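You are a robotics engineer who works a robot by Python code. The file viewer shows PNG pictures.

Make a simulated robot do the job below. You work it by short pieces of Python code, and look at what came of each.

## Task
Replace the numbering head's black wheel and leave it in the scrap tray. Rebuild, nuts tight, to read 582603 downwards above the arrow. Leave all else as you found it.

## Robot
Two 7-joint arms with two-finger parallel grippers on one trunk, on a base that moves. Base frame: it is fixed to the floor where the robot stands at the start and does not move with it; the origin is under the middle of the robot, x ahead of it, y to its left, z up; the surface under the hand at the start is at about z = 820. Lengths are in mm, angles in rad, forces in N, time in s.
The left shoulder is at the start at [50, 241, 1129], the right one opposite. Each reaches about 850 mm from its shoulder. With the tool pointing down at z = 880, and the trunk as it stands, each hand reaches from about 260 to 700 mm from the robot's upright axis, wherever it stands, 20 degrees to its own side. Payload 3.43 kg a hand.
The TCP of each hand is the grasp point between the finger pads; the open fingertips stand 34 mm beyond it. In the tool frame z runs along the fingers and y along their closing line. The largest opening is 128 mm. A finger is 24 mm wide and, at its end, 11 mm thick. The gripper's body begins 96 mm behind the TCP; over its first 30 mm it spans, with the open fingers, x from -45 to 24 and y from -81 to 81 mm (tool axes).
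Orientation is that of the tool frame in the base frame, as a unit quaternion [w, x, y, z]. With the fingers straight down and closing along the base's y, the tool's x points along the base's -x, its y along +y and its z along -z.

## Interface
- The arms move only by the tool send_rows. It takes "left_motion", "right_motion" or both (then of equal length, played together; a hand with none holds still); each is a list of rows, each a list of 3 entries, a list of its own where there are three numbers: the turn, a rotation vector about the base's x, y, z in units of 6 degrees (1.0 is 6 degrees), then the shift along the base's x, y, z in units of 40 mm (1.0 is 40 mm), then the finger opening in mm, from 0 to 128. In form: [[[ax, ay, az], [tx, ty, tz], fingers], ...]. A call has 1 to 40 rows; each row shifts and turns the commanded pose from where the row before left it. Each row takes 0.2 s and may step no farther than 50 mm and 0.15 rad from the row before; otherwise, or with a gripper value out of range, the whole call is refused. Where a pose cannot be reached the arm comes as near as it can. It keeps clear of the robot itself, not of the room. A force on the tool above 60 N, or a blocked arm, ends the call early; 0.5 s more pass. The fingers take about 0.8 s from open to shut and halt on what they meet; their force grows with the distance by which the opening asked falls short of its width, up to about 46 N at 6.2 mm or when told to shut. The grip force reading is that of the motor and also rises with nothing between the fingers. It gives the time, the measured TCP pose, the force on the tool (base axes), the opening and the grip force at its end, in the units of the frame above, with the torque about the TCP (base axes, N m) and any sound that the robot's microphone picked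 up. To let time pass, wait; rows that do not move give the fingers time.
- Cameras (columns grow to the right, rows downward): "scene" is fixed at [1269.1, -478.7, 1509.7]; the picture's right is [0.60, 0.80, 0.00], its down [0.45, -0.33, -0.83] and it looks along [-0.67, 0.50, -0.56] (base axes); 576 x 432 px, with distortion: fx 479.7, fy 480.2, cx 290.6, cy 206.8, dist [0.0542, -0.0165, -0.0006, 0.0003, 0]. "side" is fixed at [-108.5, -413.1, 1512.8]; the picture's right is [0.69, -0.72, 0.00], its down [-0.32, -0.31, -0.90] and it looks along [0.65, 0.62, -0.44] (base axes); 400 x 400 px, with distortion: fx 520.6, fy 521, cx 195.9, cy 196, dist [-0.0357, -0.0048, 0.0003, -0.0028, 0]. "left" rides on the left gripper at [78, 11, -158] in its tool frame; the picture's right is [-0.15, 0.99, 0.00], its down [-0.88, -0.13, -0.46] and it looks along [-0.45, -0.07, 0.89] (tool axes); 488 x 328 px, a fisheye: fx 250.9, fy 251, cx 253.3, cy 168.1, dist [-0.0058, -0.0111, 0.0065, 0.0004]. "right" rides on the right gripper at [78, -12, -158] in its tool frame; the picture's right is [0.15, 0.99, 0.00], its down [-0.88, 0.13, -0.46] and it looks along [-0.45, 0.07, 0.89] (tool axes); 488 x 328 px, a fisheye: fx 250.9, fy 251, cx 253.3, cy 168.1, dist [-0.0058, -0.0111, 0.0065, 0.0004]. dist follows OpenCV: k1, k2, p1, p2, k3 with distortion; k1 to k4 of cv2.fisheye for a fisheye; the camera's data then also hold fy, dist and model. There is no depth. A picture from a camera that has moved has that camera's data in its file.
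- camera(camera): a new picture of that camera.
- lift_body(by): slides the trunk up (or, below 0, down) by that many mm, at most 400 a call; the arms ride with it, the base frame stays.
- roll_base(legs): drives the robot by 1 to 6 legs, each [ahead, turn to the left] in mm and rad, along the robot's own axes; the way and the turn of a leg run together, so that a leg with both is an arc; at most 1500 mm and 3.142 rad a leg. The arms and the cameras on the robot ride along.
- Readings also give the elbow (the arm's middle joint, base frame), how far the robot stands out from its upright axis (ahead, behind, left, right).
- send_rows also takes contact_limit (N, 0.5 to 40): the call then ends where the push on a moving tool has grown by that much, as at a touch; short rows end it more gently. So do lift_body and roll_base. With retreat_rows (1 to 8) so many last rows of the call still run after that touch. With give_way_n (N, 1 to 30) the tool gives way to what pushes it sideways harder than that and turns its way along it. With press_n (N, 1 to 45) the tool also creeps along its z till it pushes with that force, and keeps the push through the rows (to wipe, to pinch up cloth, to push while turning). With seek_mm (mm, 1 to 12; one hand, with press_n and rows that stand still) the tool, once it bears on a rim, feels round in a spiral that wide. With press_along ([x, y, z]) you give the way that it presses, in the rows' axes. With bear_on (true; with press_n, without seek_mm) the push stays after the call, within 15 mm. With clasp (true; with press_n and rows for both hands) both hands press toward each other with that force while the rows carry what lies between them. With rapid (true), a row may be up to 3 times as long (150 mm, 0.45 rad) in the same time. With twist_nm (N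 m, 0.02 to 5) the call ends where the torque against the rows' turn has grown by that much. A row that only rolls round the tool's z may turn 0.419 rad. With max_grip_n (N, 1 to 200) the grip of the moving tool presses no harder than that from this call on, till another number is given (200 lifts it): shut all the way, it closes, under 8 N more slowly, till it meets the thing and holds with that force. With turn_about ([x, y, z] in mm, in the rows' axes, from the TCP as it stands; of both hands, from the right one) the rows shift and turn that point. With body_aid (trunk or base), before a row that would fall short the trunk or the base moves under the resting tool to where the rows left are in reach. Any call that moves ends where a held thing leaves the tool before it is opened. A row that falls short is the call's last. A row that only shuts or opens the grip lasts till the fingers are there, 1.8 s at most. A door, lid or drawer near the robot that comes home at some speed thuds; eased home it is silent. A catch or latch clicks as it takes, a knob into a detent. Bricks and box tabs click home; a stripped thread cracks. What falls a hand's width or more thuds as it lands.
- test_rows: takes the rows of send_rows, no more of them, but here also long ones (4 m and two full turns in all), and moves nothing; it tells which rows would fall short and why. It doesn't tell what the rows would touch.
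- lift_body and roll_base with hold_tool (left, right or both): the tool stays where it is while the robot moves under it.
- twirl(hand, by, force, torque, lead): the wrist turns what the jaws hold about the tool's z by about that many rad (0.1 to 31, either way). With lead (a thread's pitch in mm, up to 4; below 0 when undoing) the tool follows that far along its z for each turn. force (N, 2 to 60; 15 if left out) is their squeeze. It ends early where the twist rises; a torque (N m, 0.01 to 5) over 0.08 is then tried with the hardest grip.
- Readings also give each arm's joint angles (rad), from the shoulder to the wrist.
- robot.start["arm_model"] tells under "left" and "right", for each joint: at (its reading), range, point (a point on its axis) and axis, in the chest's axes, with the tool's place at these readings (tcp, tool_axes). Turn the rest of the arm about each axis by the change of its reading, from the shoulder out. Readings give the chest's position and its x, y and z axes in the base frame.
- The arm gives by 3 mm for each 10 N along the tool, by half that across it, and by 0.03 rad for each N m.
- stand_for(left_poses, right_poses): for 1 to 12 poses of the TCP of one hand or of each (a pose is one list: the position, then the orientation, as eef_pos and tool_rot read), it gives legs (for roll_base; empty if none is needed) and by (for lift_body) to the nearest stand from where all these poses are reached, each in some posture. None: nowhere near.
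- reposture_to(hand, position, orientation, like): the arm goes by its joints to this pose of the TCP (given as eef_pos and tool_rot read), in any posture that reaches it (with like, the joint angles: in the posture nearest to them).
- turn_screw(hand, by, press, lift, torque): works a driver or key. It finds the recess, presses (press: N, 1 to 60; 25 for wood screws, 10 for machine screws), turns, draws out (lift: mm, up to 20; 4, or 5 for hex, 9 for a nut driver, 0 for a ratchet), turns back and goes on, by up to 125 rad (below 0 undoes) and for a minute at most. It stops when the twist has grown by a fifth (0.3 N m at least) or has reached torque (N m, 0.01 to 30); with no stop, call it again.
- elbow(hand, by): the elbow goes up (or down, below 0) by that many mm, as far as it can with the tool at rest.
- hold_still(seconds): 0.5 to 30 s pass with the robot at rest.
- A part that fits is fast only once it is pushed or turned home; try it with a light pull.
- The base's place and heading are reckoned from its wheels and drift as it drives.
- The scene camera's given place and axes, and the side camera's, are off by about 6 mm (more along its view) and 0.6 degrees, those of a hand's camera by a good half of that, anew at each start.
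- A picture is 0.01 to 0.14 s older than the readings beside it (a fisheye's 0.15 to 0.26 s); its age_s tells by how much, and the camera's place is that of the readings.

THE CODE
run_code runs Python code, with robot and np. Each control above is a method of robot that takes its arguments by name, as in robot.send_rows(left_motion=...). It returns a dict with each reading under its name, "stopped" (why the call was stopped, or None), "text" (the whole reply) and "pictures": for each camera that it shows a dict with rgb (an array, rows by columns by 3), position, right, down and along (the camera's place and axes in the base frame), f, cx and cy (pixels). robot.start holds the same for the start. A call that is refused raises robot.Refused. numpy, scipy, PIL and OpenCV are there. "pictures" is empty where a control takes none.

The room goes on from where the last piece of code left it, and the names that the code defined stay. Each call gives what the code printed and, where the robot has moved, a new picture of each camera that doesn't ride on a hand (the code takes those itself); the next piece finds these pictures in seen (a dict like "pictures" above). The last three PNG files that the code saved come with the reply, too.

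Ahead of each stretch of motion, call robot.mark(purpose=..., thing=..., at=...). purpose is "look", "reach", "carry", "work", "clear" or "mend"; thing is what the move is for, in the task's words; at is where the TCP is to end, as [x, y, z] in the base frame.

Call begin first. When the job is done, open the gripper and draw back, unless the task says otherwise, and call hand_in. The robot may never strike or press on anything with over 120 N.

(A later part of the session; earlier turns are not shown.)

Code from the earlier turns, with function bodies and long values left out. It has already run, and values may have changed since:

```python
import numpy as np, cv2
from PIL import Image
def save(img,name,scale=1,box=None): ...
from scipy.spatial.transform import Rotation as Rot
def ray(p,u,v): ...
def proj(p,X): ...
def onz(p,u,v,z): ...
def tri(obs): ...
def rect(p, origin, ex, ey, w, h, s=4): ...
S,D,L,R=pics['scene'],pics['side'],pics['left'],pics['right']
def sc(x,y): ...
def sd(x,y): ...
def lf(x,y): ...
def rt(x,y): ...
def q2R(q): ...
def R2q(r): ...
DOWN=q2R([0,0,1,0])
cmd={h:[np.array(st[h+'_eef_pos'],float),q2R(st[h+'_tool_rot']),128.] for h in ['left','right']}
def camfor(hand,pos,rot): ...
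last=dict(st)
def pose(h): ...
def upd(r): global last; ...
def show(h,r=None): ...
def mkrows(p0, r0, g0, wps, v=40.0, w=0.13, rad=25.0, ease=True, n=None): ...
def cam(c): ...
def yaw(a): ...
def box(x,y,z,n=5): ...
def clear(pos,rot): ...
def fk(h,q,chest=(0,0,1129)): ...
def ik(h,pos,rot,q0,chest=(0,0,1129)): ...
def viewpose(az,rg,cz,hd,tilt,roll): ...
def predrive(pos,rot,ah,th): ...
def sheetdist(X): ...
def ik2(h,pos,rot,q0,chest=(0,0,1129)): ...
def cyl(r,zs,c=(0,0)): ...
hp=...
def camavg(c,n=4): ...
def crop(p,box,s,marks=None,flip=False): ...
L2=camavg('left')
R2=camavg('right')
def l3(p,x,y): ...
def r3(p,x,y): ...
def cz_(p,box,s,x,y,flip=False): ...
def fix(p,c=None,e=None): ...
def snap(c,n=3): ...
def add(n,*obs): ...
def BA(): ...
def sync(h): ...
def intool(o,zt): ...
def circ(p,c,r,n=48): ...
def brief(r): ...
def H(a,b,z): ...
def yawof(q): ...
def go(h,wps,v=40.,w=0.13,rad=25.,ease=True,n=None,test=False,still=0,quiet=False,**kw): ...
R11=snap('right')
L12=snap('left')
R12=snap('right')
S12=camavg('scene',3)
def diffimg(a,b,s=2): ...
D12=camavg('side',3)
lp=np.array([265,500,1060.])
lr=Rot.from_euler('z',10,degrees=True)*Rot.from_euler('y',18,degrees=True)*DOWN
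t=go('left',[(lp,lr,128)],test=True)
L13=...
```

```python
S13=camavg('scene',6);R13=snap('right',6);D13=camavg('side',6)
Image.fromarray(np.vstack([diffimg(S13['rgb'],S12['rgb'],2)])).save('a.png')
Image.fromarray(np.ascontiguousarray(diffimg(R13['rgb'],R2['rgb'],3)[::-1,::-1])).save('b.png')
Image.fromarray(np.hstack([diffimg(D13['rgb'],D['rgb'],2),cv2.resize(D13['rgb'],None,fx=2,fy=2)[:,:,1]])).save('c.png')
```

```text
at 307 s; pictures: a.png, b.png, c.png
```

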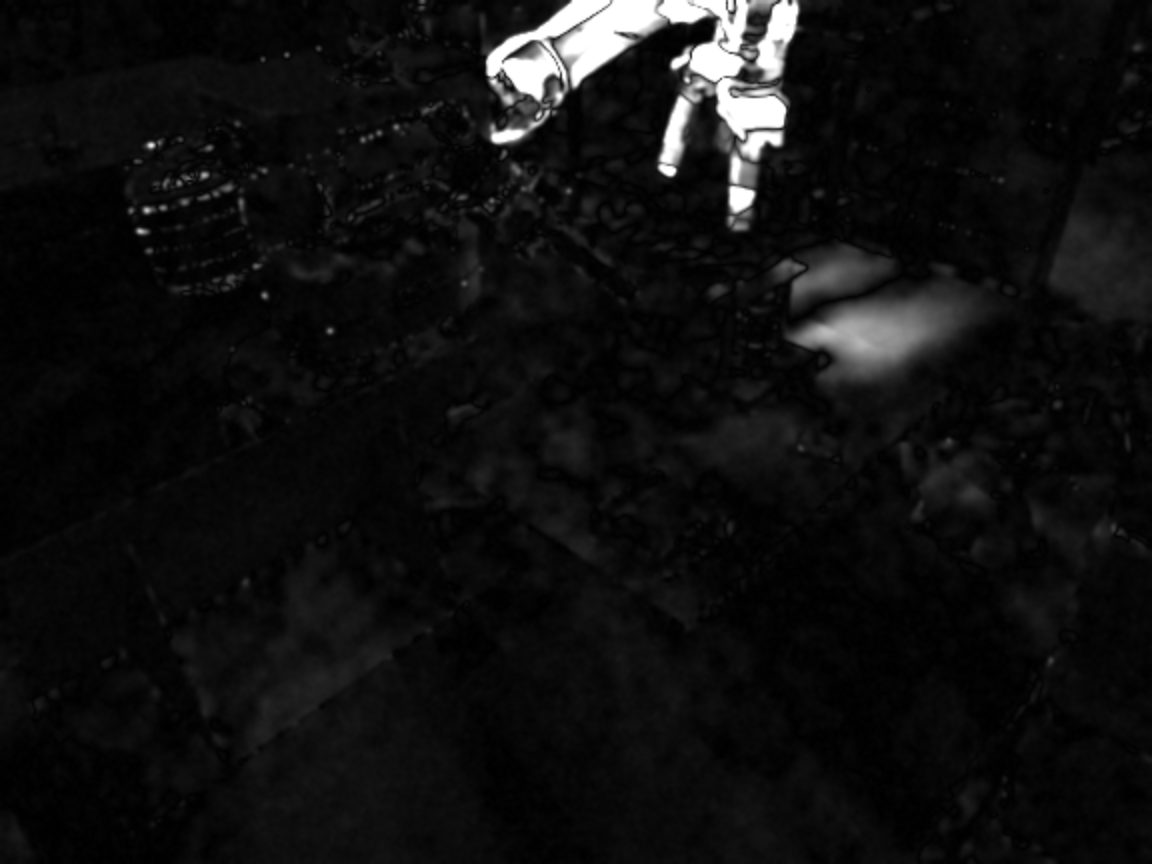

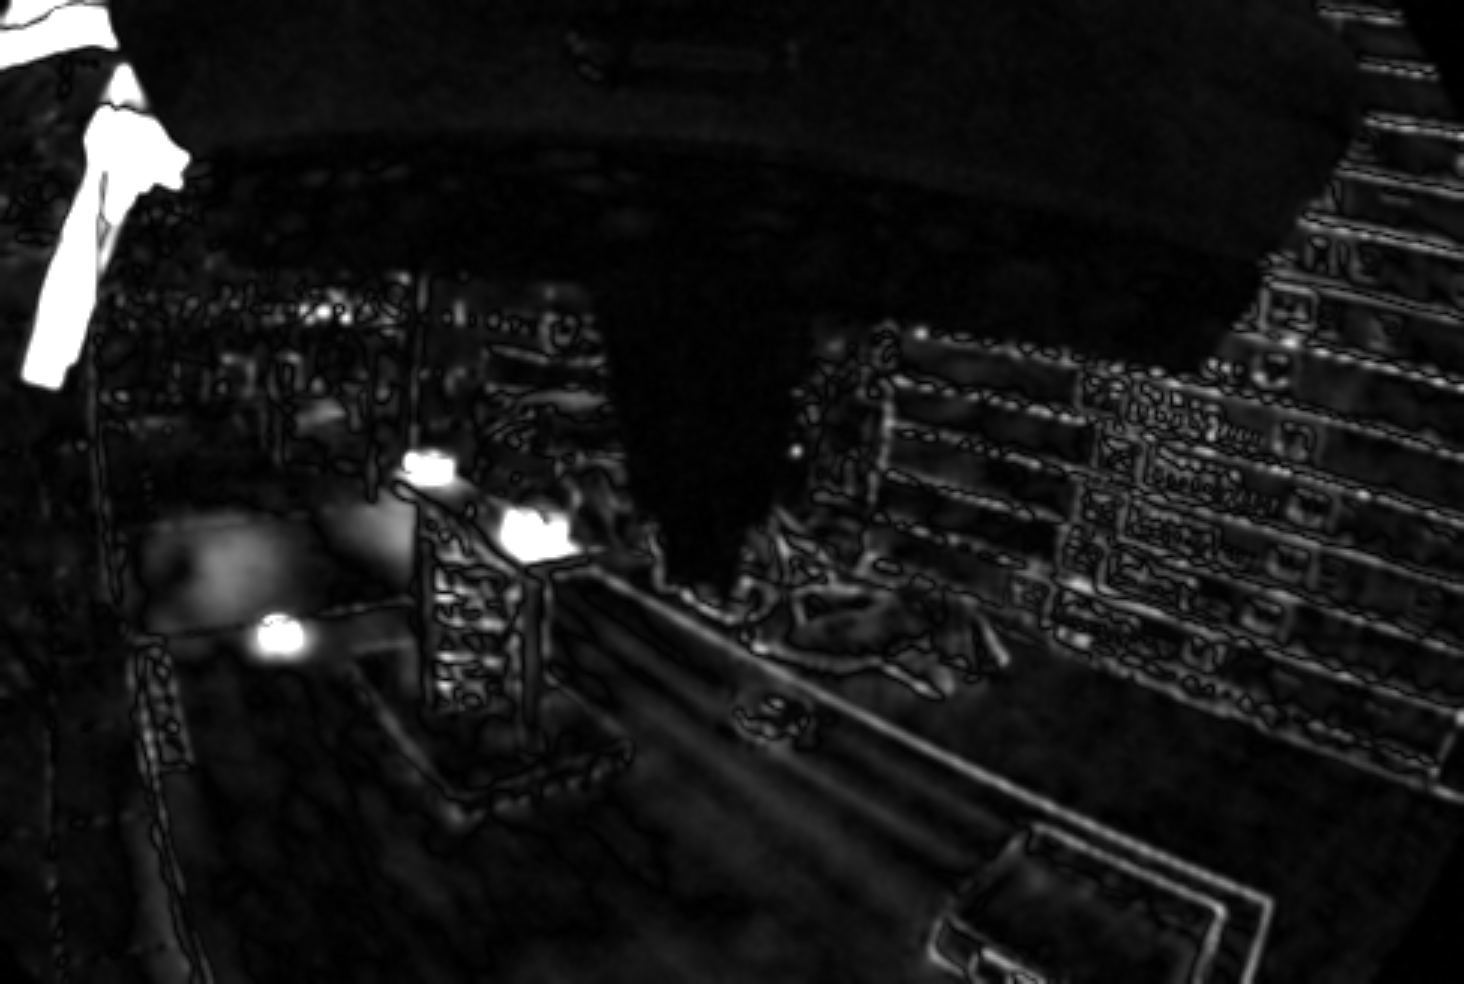

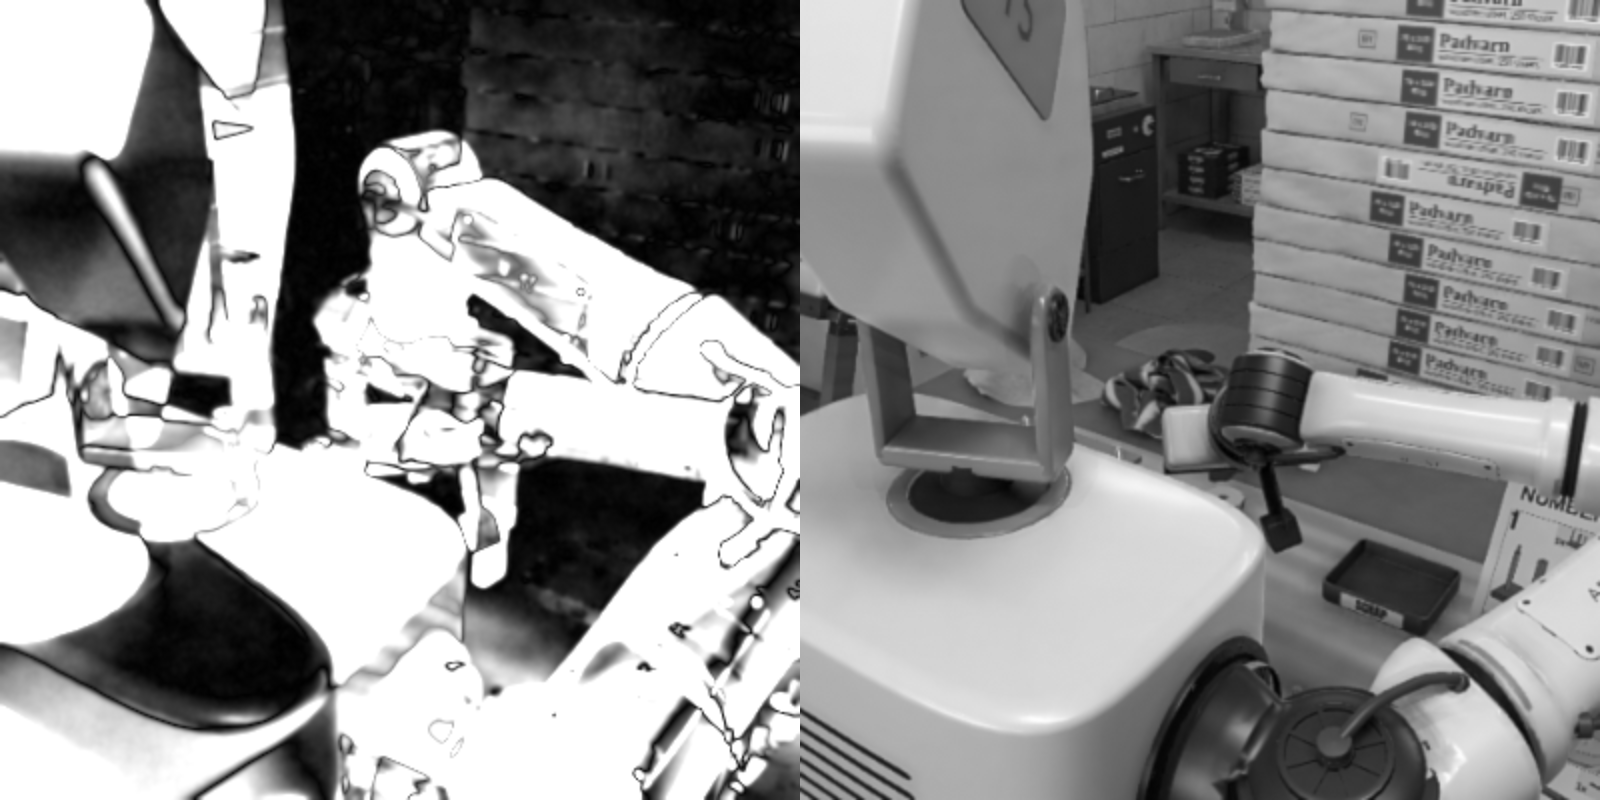

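```python
print(last['text'])
def ortho(p,z,x0,x1,y0,y1,s):
    # view from above: up = +x, left = +y
    return rect(p,[x1,y1,z],[0,-1,0],[-1,0,0],y1-y0,x1-x0,s)
im=np.hstack([ortho(fix(L13),0,-1000,1000,-1200,2000,.25),ortho(S13,0,-1000,1000,-1200,2000,.25)])
im2=np.hstack([ortho(fix(L12),0,-1000,1000,-1200,2000,.25),ortho(fix(R13),0,-1000,1000,-1200,2000,.25)])
Image.fromarray(np.vstack([im,im2])).save('a.png')
g=(255*(L13['rgb']/255.)**.6).astype(np.uint8)
save(g,'b.png',6,(0,0,250,200))
save(S13['rgb'],'c.png',4,(150,0,576,240))
```

```text
t: 306.6
left_eef_pos: [264.2, 499.6, 1061.0]
left_tool_rot: [-0.158, -0.089, 0.983, -0.016]
left_force: [0.6, 0.0, 0.2]
left_torque: [0.02, -0.02, -0.01]
left_grip_width: 127.8
left_finger_force: 0.0
left_joint angles: [0.326, 1.932, -0.051, 1.922, 2.108, -2.014, 0.358]
left_elbow: [40.8, 536.8, 1235.8]
right_eef_pos: [502.3, 136.8, 1038.8]
right_tool_rot: [0.38, -0.394, 0.816, 0.185]
right_force: [-0.1, -0.3, -0.5]
right_torque: [-0.02, 0.03, -0.01]
right_grip_width: 0.0
right_finger_force: 35.3
right_joint angles: [1.806, 0.452, -1.538, 2.232, -2.128, 1.162, -1.908]
right_elbow: [480.6, -289.1, 1192.1]
left joints allow a turn about the tool's z of: [3.316, -2.967]
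trunk travel left (down, up): [-297.0, 104.0]
robot x, y, heading: [95.1, 8.5, 0.169]
stands out: [452.0, 280.0, 599.0, 413.0]
chest position: [96.2, 9.0, 1124.5]
chest axes: [[0.9858, 0.168, 0.0], [-0.168, 0.9858, 0.0], [0.0, 0.0, 1.0]]
at 307 s; pictures: a.png, b.png, c.png
```

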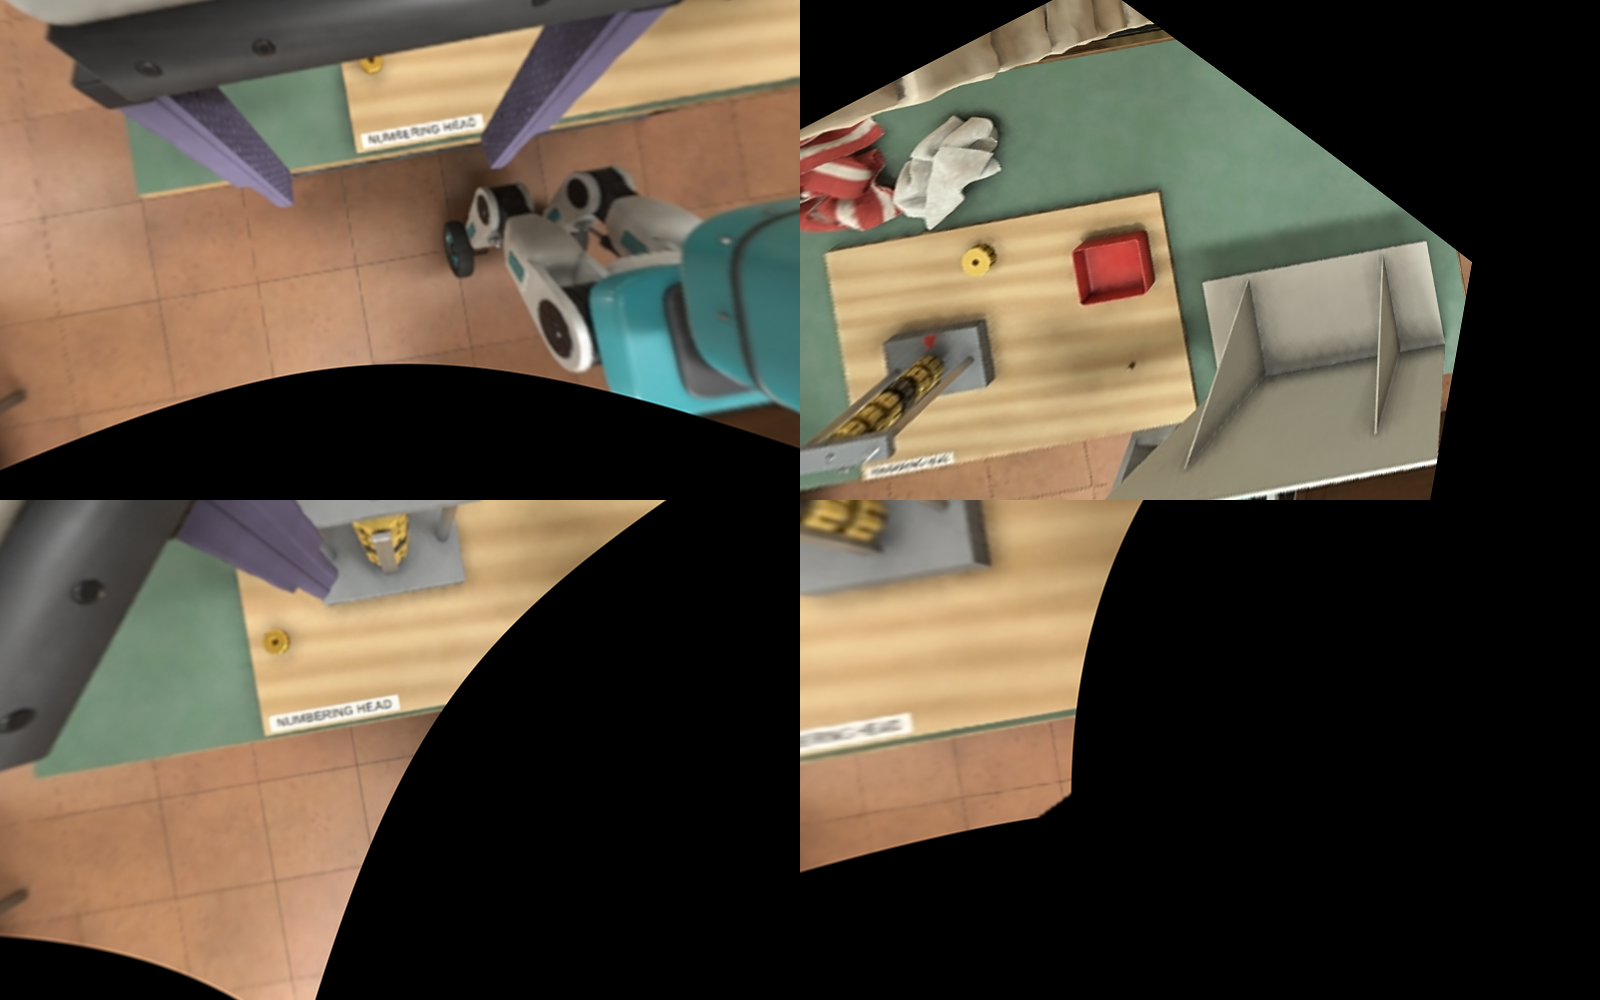

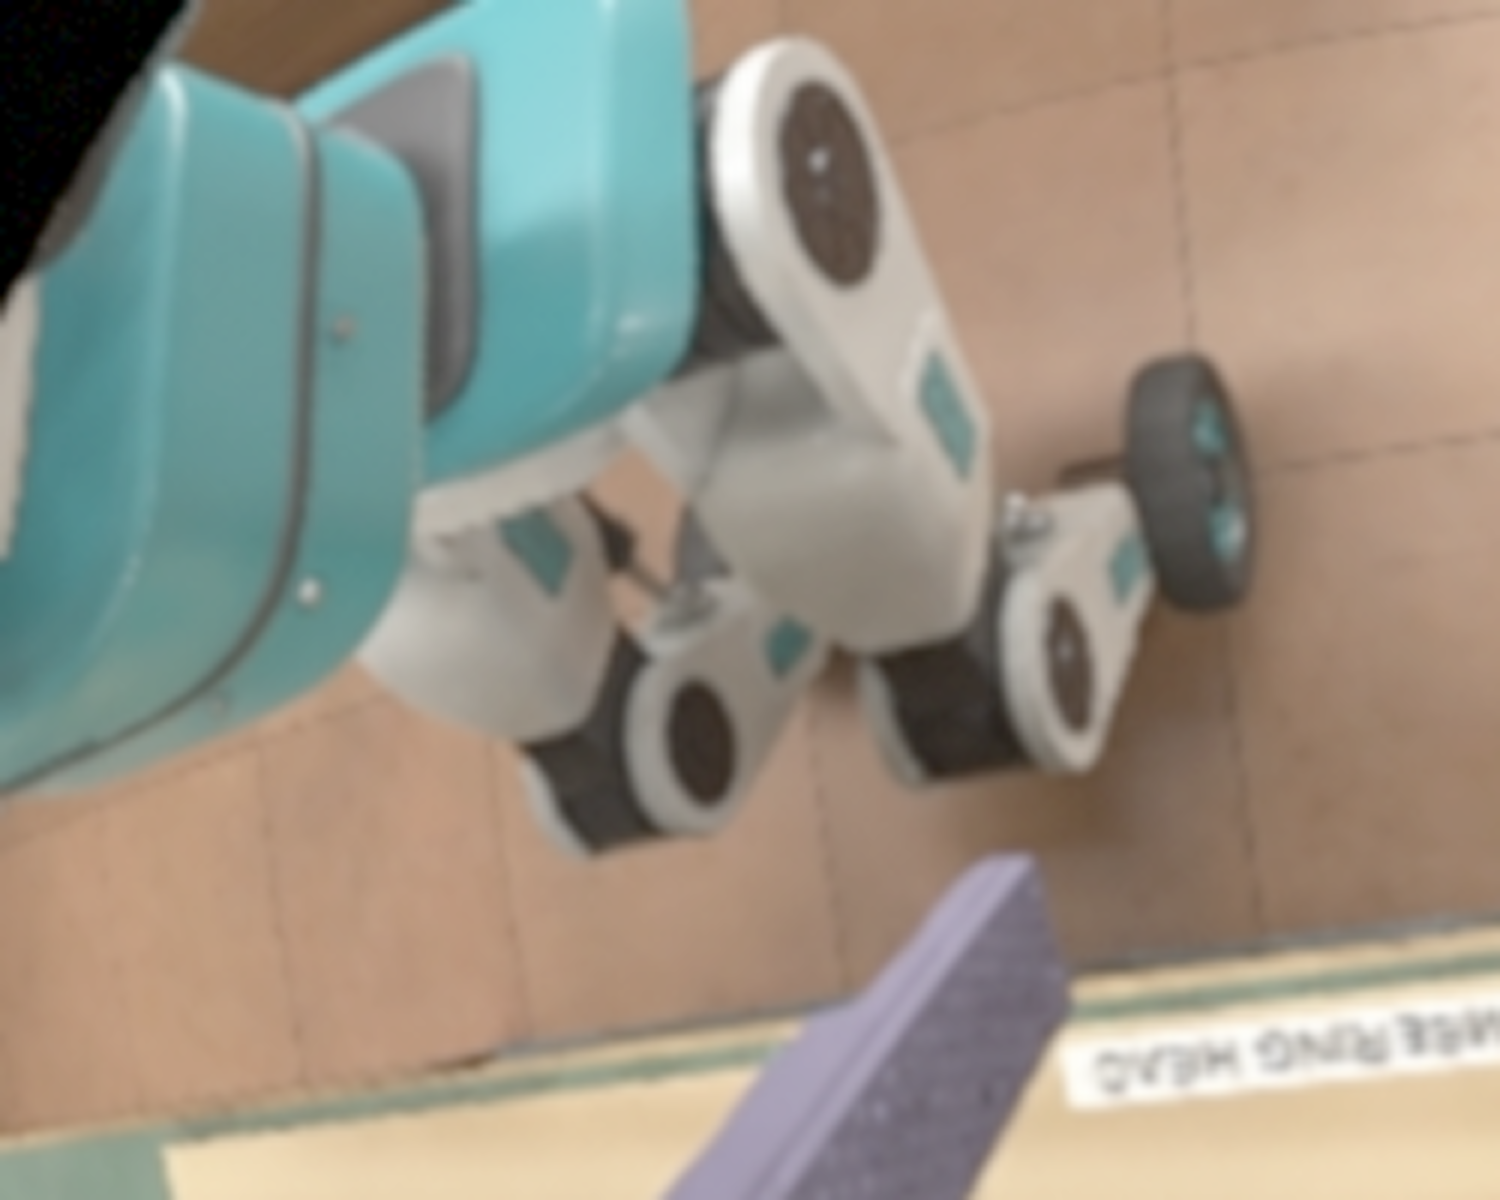

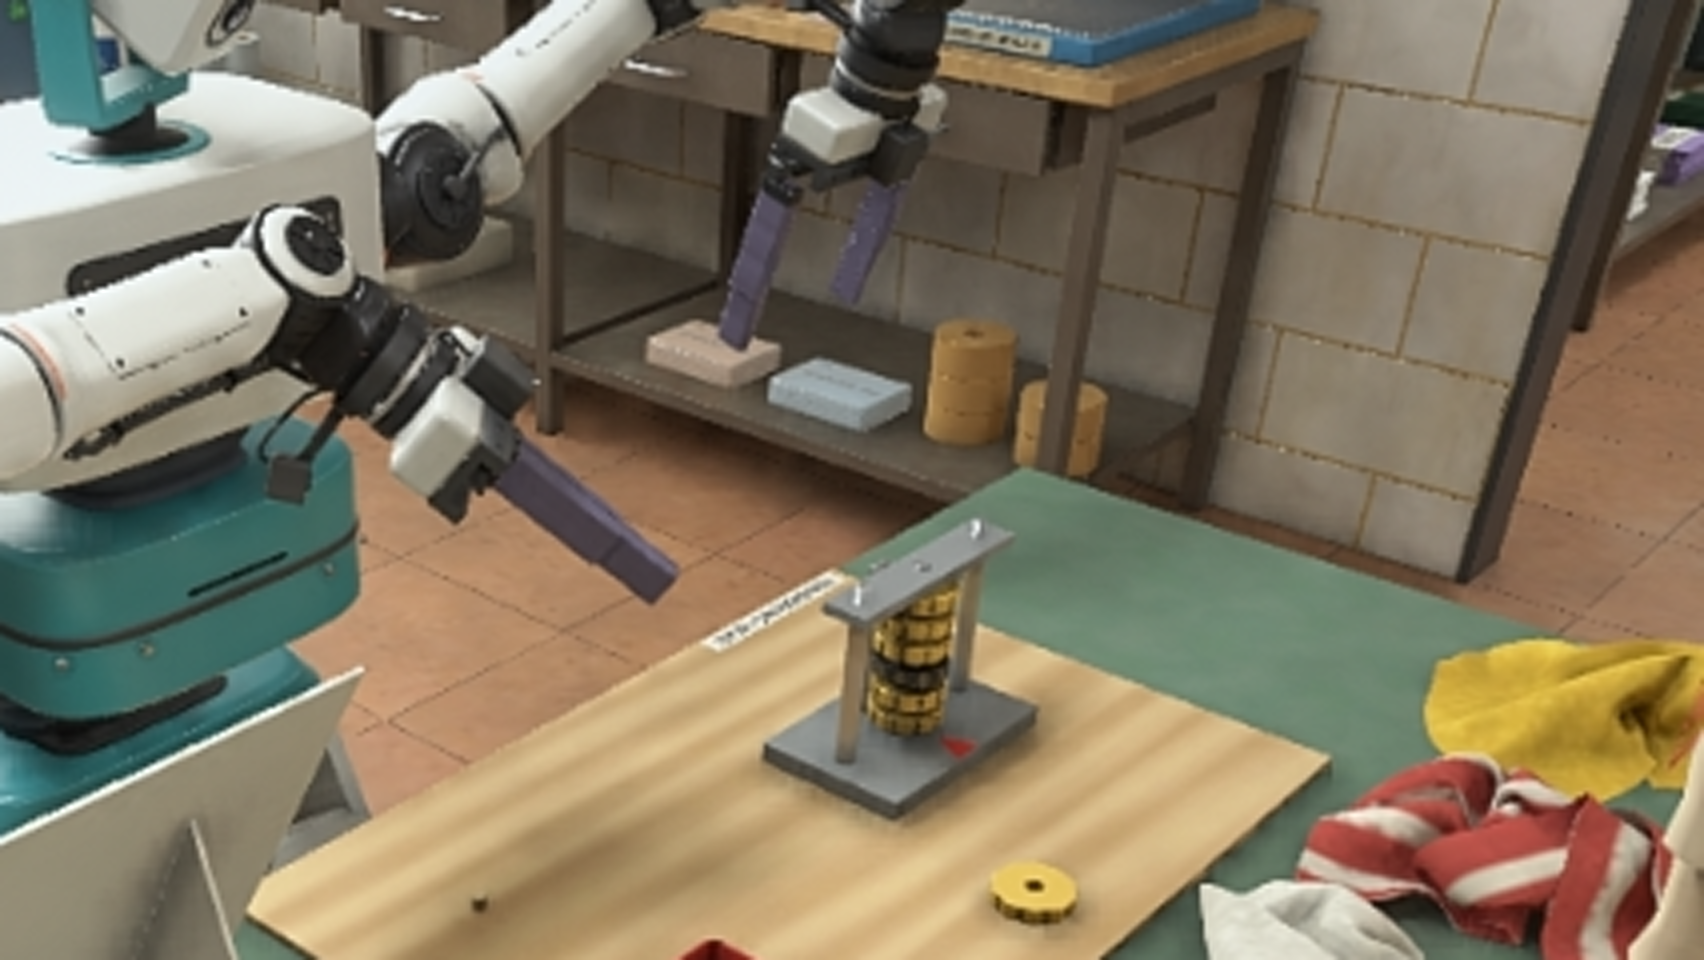

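```python
def tilt(yw,t): return Rot.from_euler('z',yw,degrees=True)*Rot.from_euler('y',-t,degrees=True)*DOWN
for lp,lr in [(np.array([20,600,930.]),tilt(-135,12)),(np.array([60,620,950.]),tilt(-135,5)),(np.array([100,620,950.]),tilt(-140,10))]:
    t=go('left',[(lp,lr,128)],test=True)
    if 'every row is in reach' in t['text']:
        robot.mark(purpose='mend',thing='dropped right nut (search)',at=lp.tolist())
        go('left',[(lp,lr,128)],still=1)
        L14=snap('left',5); save(L14['rgb'],'a.png',3); print(L14['position']); break
```

```text
22 left hand would fall short: row 22 (row 22: joint 7 at its end (1 is at the shoulder); short by 6.0 mm and 0.052 rad; another posture of the arm reaches the last pose; with body_aid the robot looks for a place from which the rows are in reach)
22 every row is in reach
left t 311.6 pos [ 61.2 621.2 948.9] rot [  -5.84   -2.34 -134.57] F [0.4, -0.6, 0.2] T [0.01, -0.04, 0.03] w 127.8 gf 0.1 stop None
   meas-cmd [ 1.2  1.2 -1.1]
[ 133.2  678.9 1099.5]
at 312 s; pictures: scene, side, a.png
```

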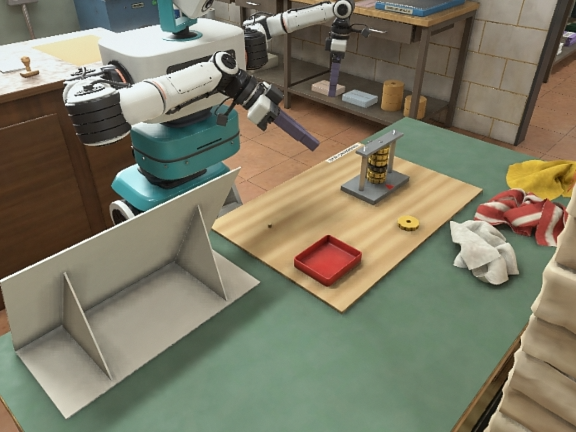

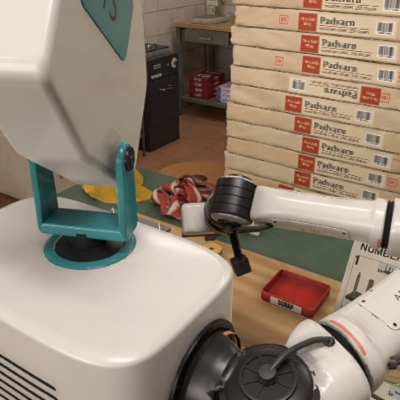

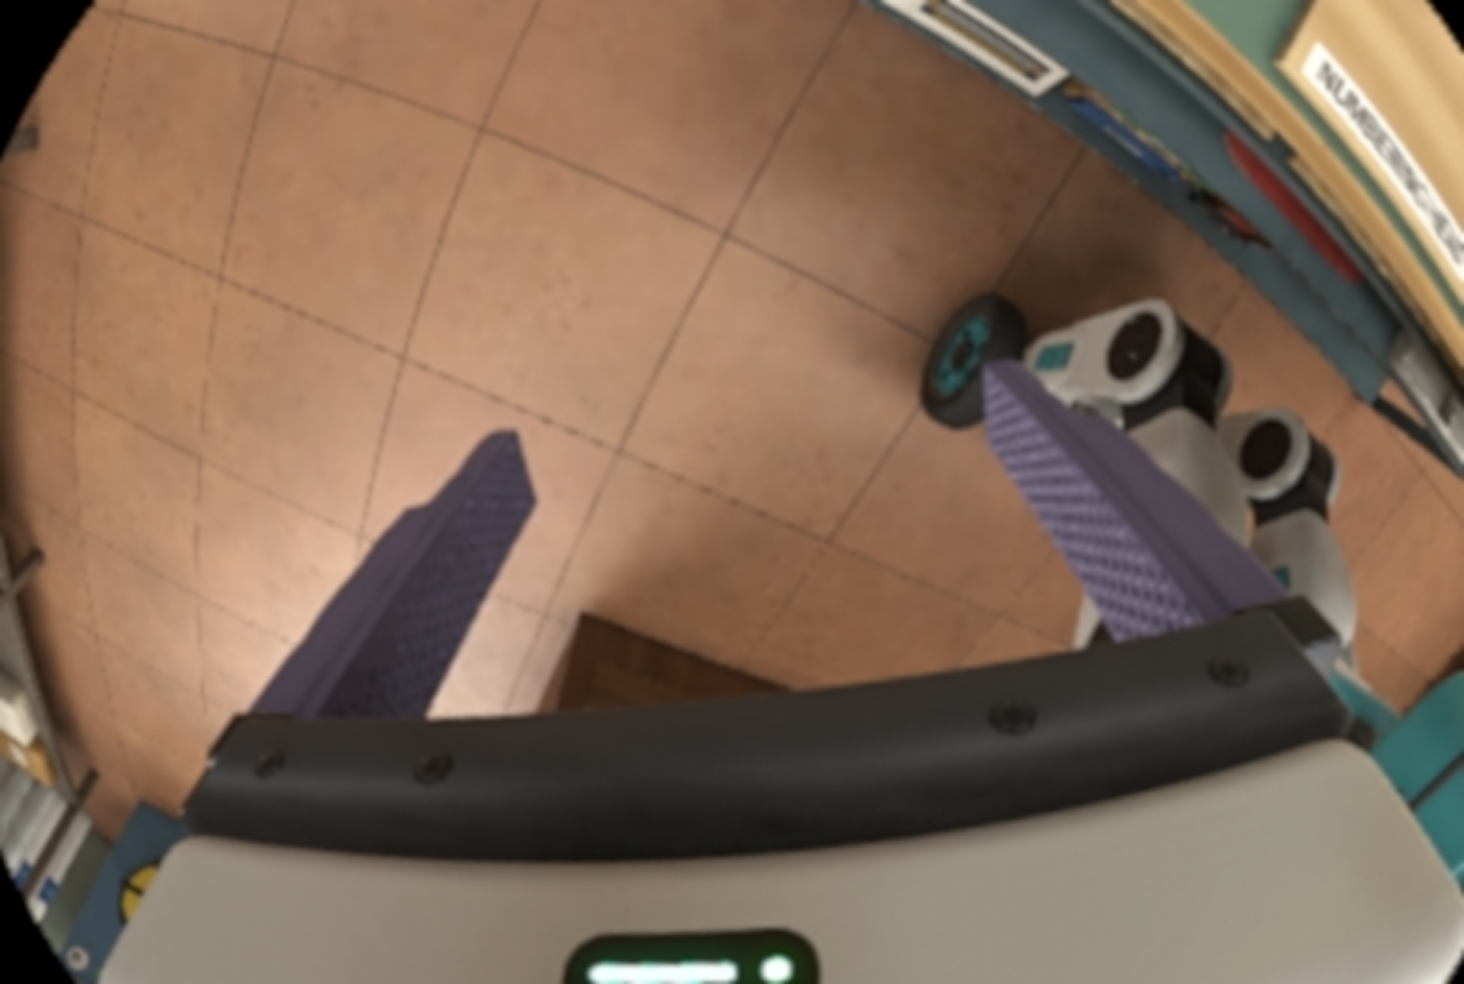

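```python
sync('right')
for lp,lr in [(np.array([330,-400,1010.]),tilt(5,-12)),(np.array([360,-400,1030.]),tilt(5,-10)),(np.array([380,-420,1030.]),tilt(0,-10))]:
    wp=[([450,-60,1050],tilt(25,20),64),(lp,lr,128)]
    t=go('right',wp,test=True,rad=120)
    rows,_,_,_=mkrows(*cmd['right'],wp,rad=120); p,q=cmd['right'][0].copy(),cmd['right'][1]; dm=999
    for rw in rows:
        p=p+np.array(rw[1])*40;q=Rot.from_rotvec(np.array(rw[0])*6,degrees=True)*q
        dm=min(dm,sheetdist(p+q.apply(np.vstack([hp,[[0,75,34],[0,-75,34]]]))))
    print('sheet clearance',dm)
    if 'every row is in reach' in t['text'] and dm>45:
        robot.mark(purpose='mend',thing='dropped right nut (search)',at=lp.tolist())
        go('right',wp,rad=120,still=1)
        R15=snap('right',5); save(R15['rgb'],'a.png',3); print(R15['position'],last['right_elbow']); break
```

```text
16 every row is in reach
sheet clearance 45.26460033648198
right t 315.6 pos [ 329.8 -400.7 1007.7] rot [-0.57 12.18  5.17] F [0.2, 0.4, -0.4] T [0.01, 0.04, -0.02] w 128.0 gf 0.0 stop None
   meas-cmd [-0.2 -0.7 -2.3]
[ 288.3 -416.4 1177.5] [118.0, -520.7, 1159.6]
at 316 s; pictures: scene, side, a.png
```

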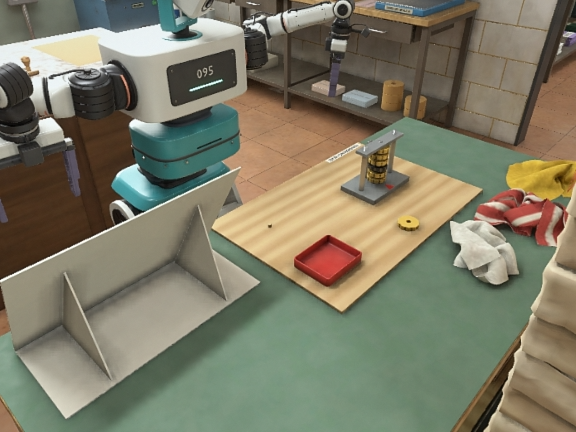

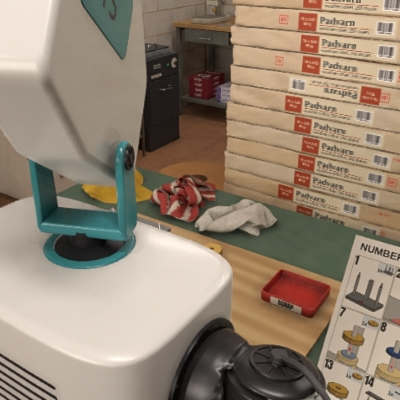

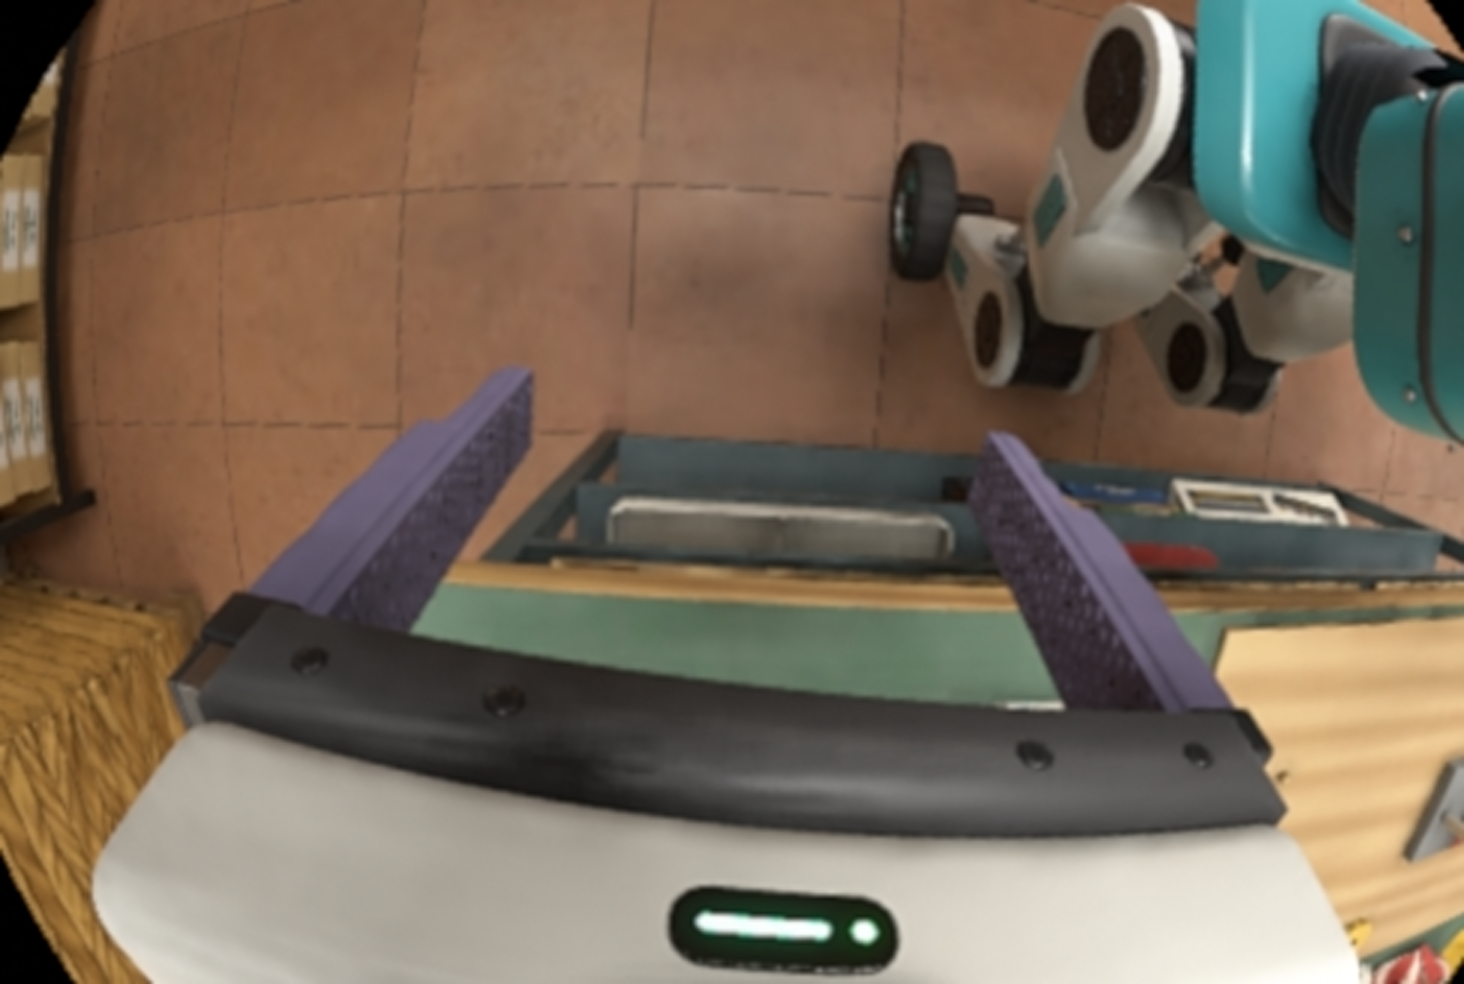

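```python
X=onz(*l3(fix(R15),1452,449),5);print(X)
for nm,p in [('L12',L12),('L13',L13),('L14',L14),('R13',R13),('L2',L2),('L',L)]: print(nm,proj(fix(p),X)*3)
print(proj(S13,X))
save(R15['rgb'],'a.png',10,(420,110,488,200))
im=np.hstack([ortho(fix(L13),0,-1000,1000,-1200,2000,.25),ortho(fix(L14),0,-1000,1000,-1200,2000,.25)])
im2=np.hstack([ortho(fix(R15),0,-1000,1000,-1200,2000,.25),ortho(fix(L2),0,-1000,1000,-1200,2000,.25)])
Image.fromarray(np.vstack([im,im2])).save('b.png')
```

```text
[  81.1  1264.93    5.  ]
L12 [[1164.31  465.54]]
L13 [[1211.59  332.07]]
L14 [[405.22 -80.11]]
R13 [[1301.04  135.68]]
L2 [[1176.65   44.97]]
L [[1180.42  -12.69]]
[[423.36 234.27]]
at 316 s; pictures: a.png, b.png
```

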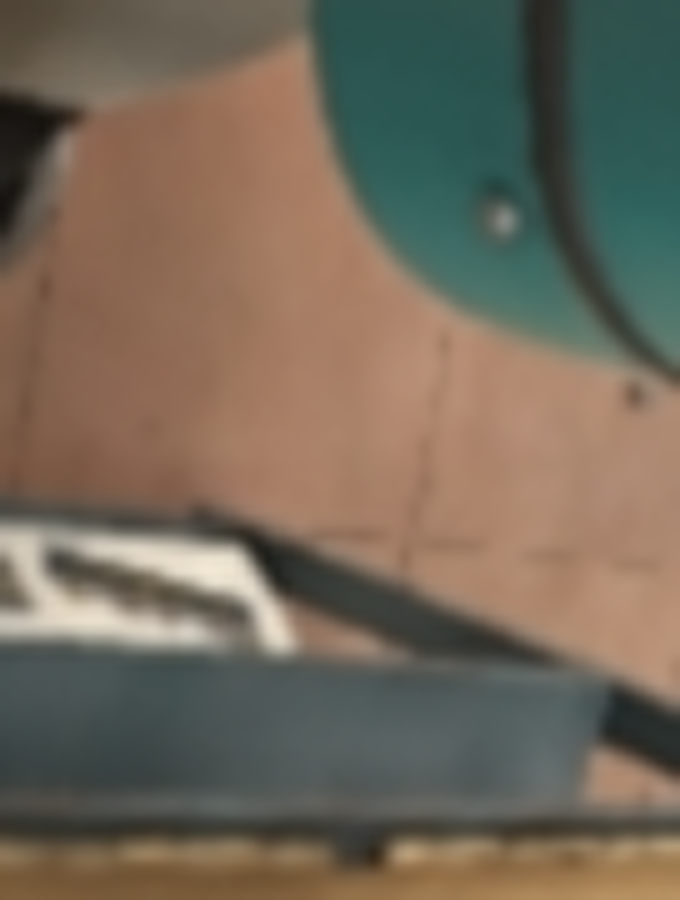

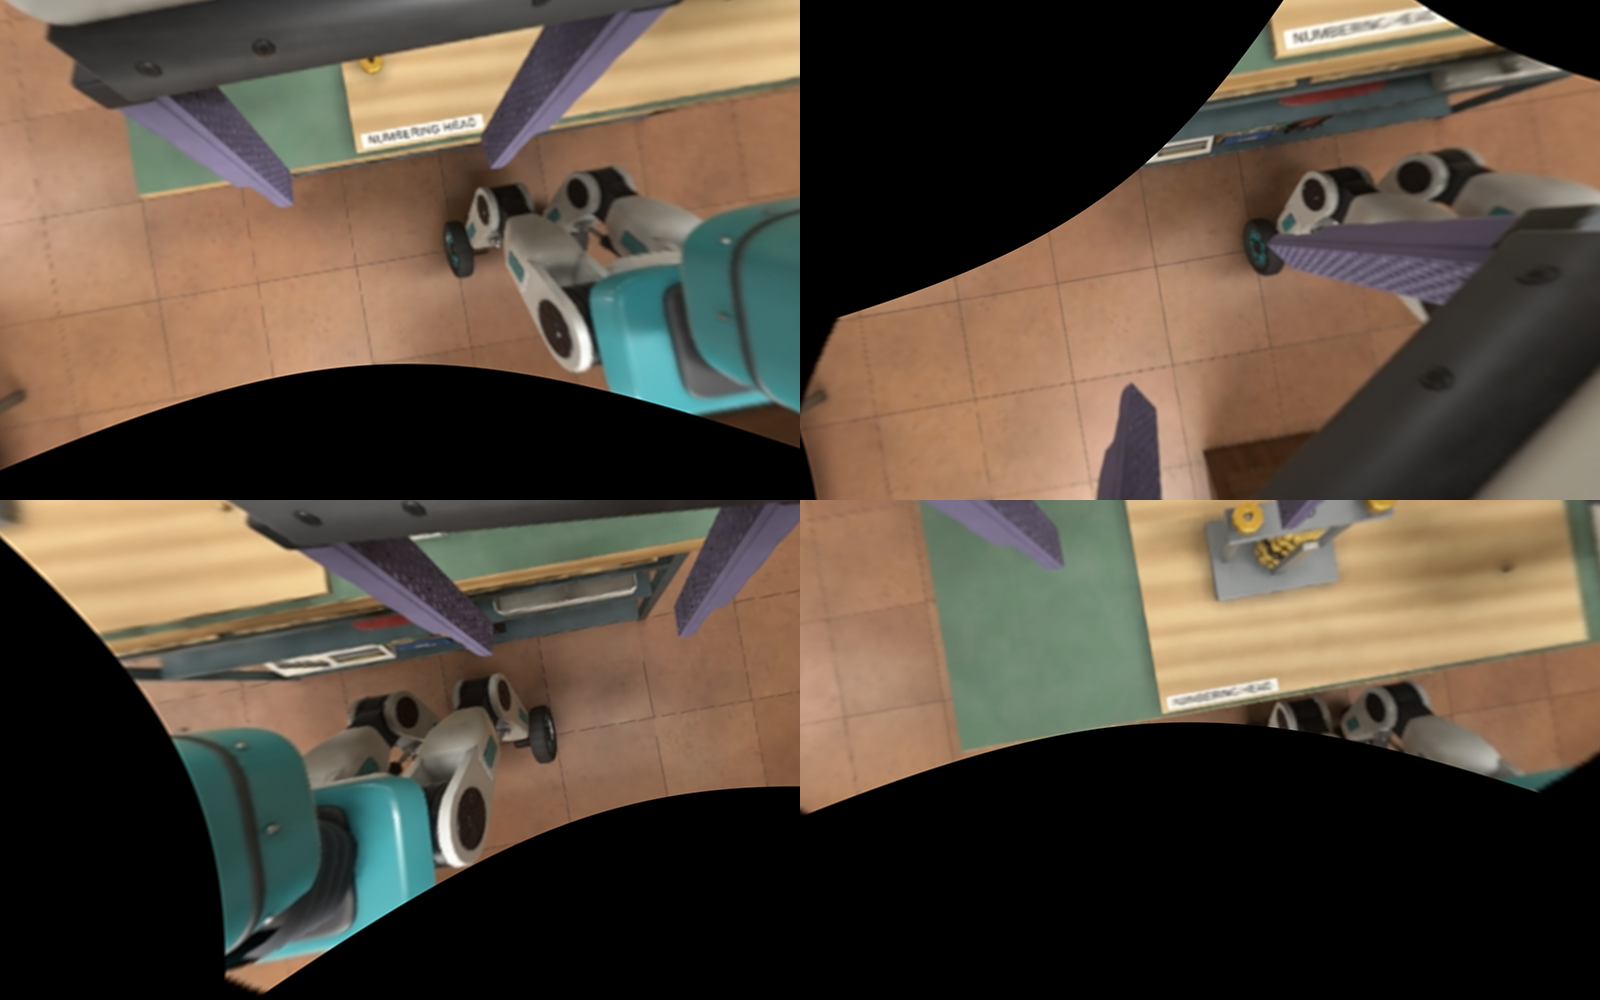

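```python
print(last['right_joint angles'])
for lp,lr in [(np.array([-80,-480,900.]),tilt(120,12)),(np.array([-40,-520,920.]),tilt(125,12)),(np.array([40,-560,930.]),tilt(135,10))]:
    wp=[([200,-560,980],tilt(50,0),128),(lp,lr,128)]
    t=go('right',wp,test=True,rad=100)
    if 'every row is in reach' in t['text']:
        robot.mark(purpose='mend',thing='dropped right nut (search)',at=lp.tolist())
        go('right',wp,rad=100,still=1)
        R16=snap('right',5); save(R16['rgb'],'a.png',3); print(R16['position'],last['right_elbow']); break
```

```text
[1.395, 2.026, -0.993, 2.309, -1.127, 2.012, -2.681]
18 right hand would fall short: row 3, 4, 5, 6, 7, 8, 9, 10, 11, 12, 13, 14, 15, 16, 17, 18 (row 3: joint 6, 7 at its end (1 is at the shoulder); short by 31.0 mm and 0.122 rad; another posture of the arm reaches the last pose; with body_aid the robot looks for a place from which the rows are in reach)
18 right hand would fall short: row 3, 4, 5, 6, 7, 8, 9, 10, 11, 12, 13, 14, 15, 16, 17, 18 (row 3: joint 6, 7 at its end (1 is at the shoulder); short by 34.0 mm and 0.14 rad; another posture of the arm reaches the last pose; with body_aid the robot looks for a place from which the rows are in reach)
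20 right hand would fall short: row 3, 4, 5, 6, 7, 8, 9, 10, 11, 12, 13, 14, 15, 16, 17, 18, 19, 20 (row 3: joint 6, 7 at its end (1 is at the shoulder); short by 31.0 mm and 0.122 rad; another posture of the arm reaches the last pose; with body_aid the robot looks for a place from which the rows are in reach)
at 316 s; pictures: scene, side
```

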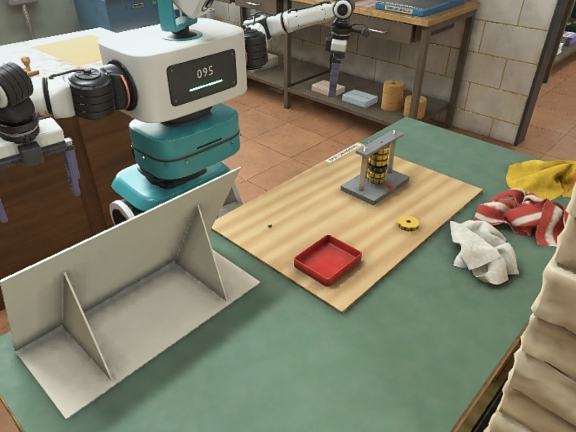

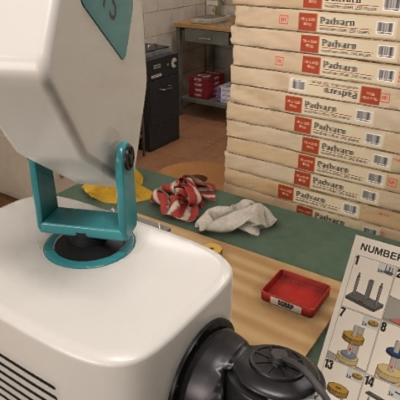

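```python
for lp,lr in [(np.array([-150,-450,900.]),tilt(-170,0)),(np.array([-100,-500,920.]),tilt(-170,3)),(np.array([-50,-540,930.]),tilt(-170,5))]:
    wp=[([180,-600,980],tilt(-80,0),128),(lp,lr,128)]
    t=go('right',wp,test=True,rad=100)
    if 'every row is in reach' in t['text']:
        robot.mark(purpose='mend',thing='dropped right nut (search)',at=lp.tolist())
        go('right',wp,rad=100,still=1)
        R16=snap('right',5); save(R16['rgb'],'a.png',3); print(R16['position'],last['right_elbow']); break
```

```text
26 right hand would fall short: row 10, 11, 12, 13, 14, 15, 16, 17, 18, 19, 20, 21, 22, 23, 24, 25, 26 (row 10: joint 2, 6 at its end (1 is at the shoulder); short by 6.0 mm and 0.035 rad; another posture of the arm reaches the last pose; with body_aid the robot looks for a place from which the rows are in reach)
26 right hand would fall short: row 10, 11, 12, 13, 14, 15, 16, 17, 18, 19, 20, 21, 22, 23, 24, 25, 26 (row 10: joint 2, 6 at its end (1 is at the shoulder); short by 6.0 mm and 0.035 rad; another posture of the arm reaches the last pose; with body_aid the robot looks for a place from which the rows are in reach)
26 right hand would fall short: row 10, 11, 12, 13, 14, 15, 16, 17, 18, 19, 20, 21, 22, 23, 24, 25, 26 (row 10: joint 2, 6 at its end (1 is at the shoulder); short by 6.0 mm and 0.035 rad; another posture of the arm reaches the last pose; with body_aid the robot looks for a place from which the rows are in reach)
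at 316 s; pictures: scene, side
```

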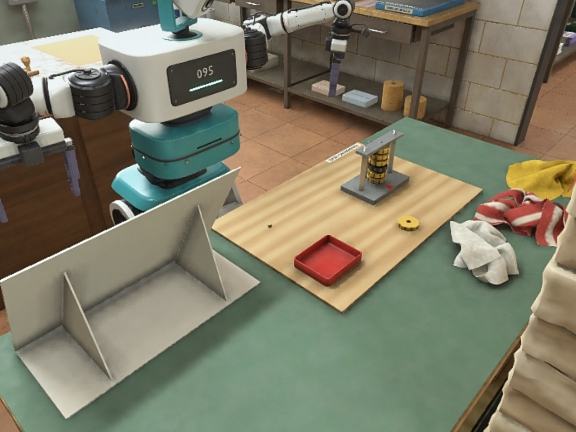

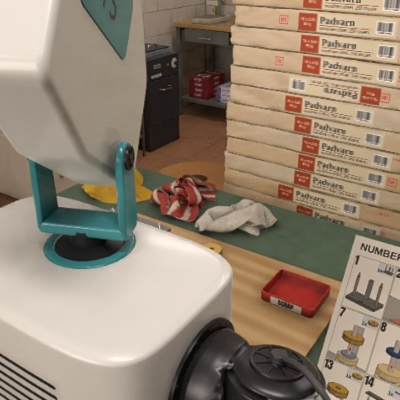

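```python
print(last['left_joint angles'])
for lp,lr in [(np.array([-260,420,900.]),tilt(-75,10)),(np.array([-220,480,900.]),tilt(-85,12)),(np.array([-150,520,900.]),tilt(-95,15)),(np.array([-80,560,920.]),tilt(-105,18))]:
    wp=[(lp,lr,128)]
    t=go('left',wp,test=True,rad=100)
    if 'every row is in reach' in t['text']:
        robot.mark(purpose='mend',thing='dropped right nut (search)',at=lp.tolist())
        go('left',wp,rad=100,still=1)
        L16=snap('left',5); save(L16['rgb'],'a.png',3); print(L16['position'],last['left_elbow']); break
```

```text
[1.71, 2.388, -1.4, 1.906, 1.569, -1.937, -3.009]
12 left hand would fall short: row 3, 4, 5, 6, 7, 8, 9, 10, 11, 12 (row 3: joint 2, 6 at its end (1 is at the shoulder); short by 22.0 mm and 0.052 rad; another posture of the arm reaches the last pose; with body_aid the robot looks for a place from which the rows are in reach)
10 left hand would fall short: row 3, 4, 5, 6, 7, 8, 9, 10 (row 3: joint 2, 6 at its end (1 is at the shoulder); short by 20.0 mm and 0.052 rad; another posture of the arm reaches the last pose; with body_aid the robot looks for a place from which the rows are in reach)
8 left hand would fall short: row 3, 4, 5, 6, 7, 8 (row 3: joint 2, 6 at its end (1 is at the shoulder); short by 13.0 mm and 0.035 rad; another posture of the arm reaches the last pose; with body_aid the robot looks for a place from which the rows are in reach)
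6 left hand would fall short: row 4, 5, 6 (row 4: joint 2, 6 at its end (1 is at the shoulder); short by 25.0 mm and 0.087 rad; another posture of the arm reaches the last pose; with body_aid the robot looks for a place from which the rows are in reach)
at 316 s; pictures: scene, side
```

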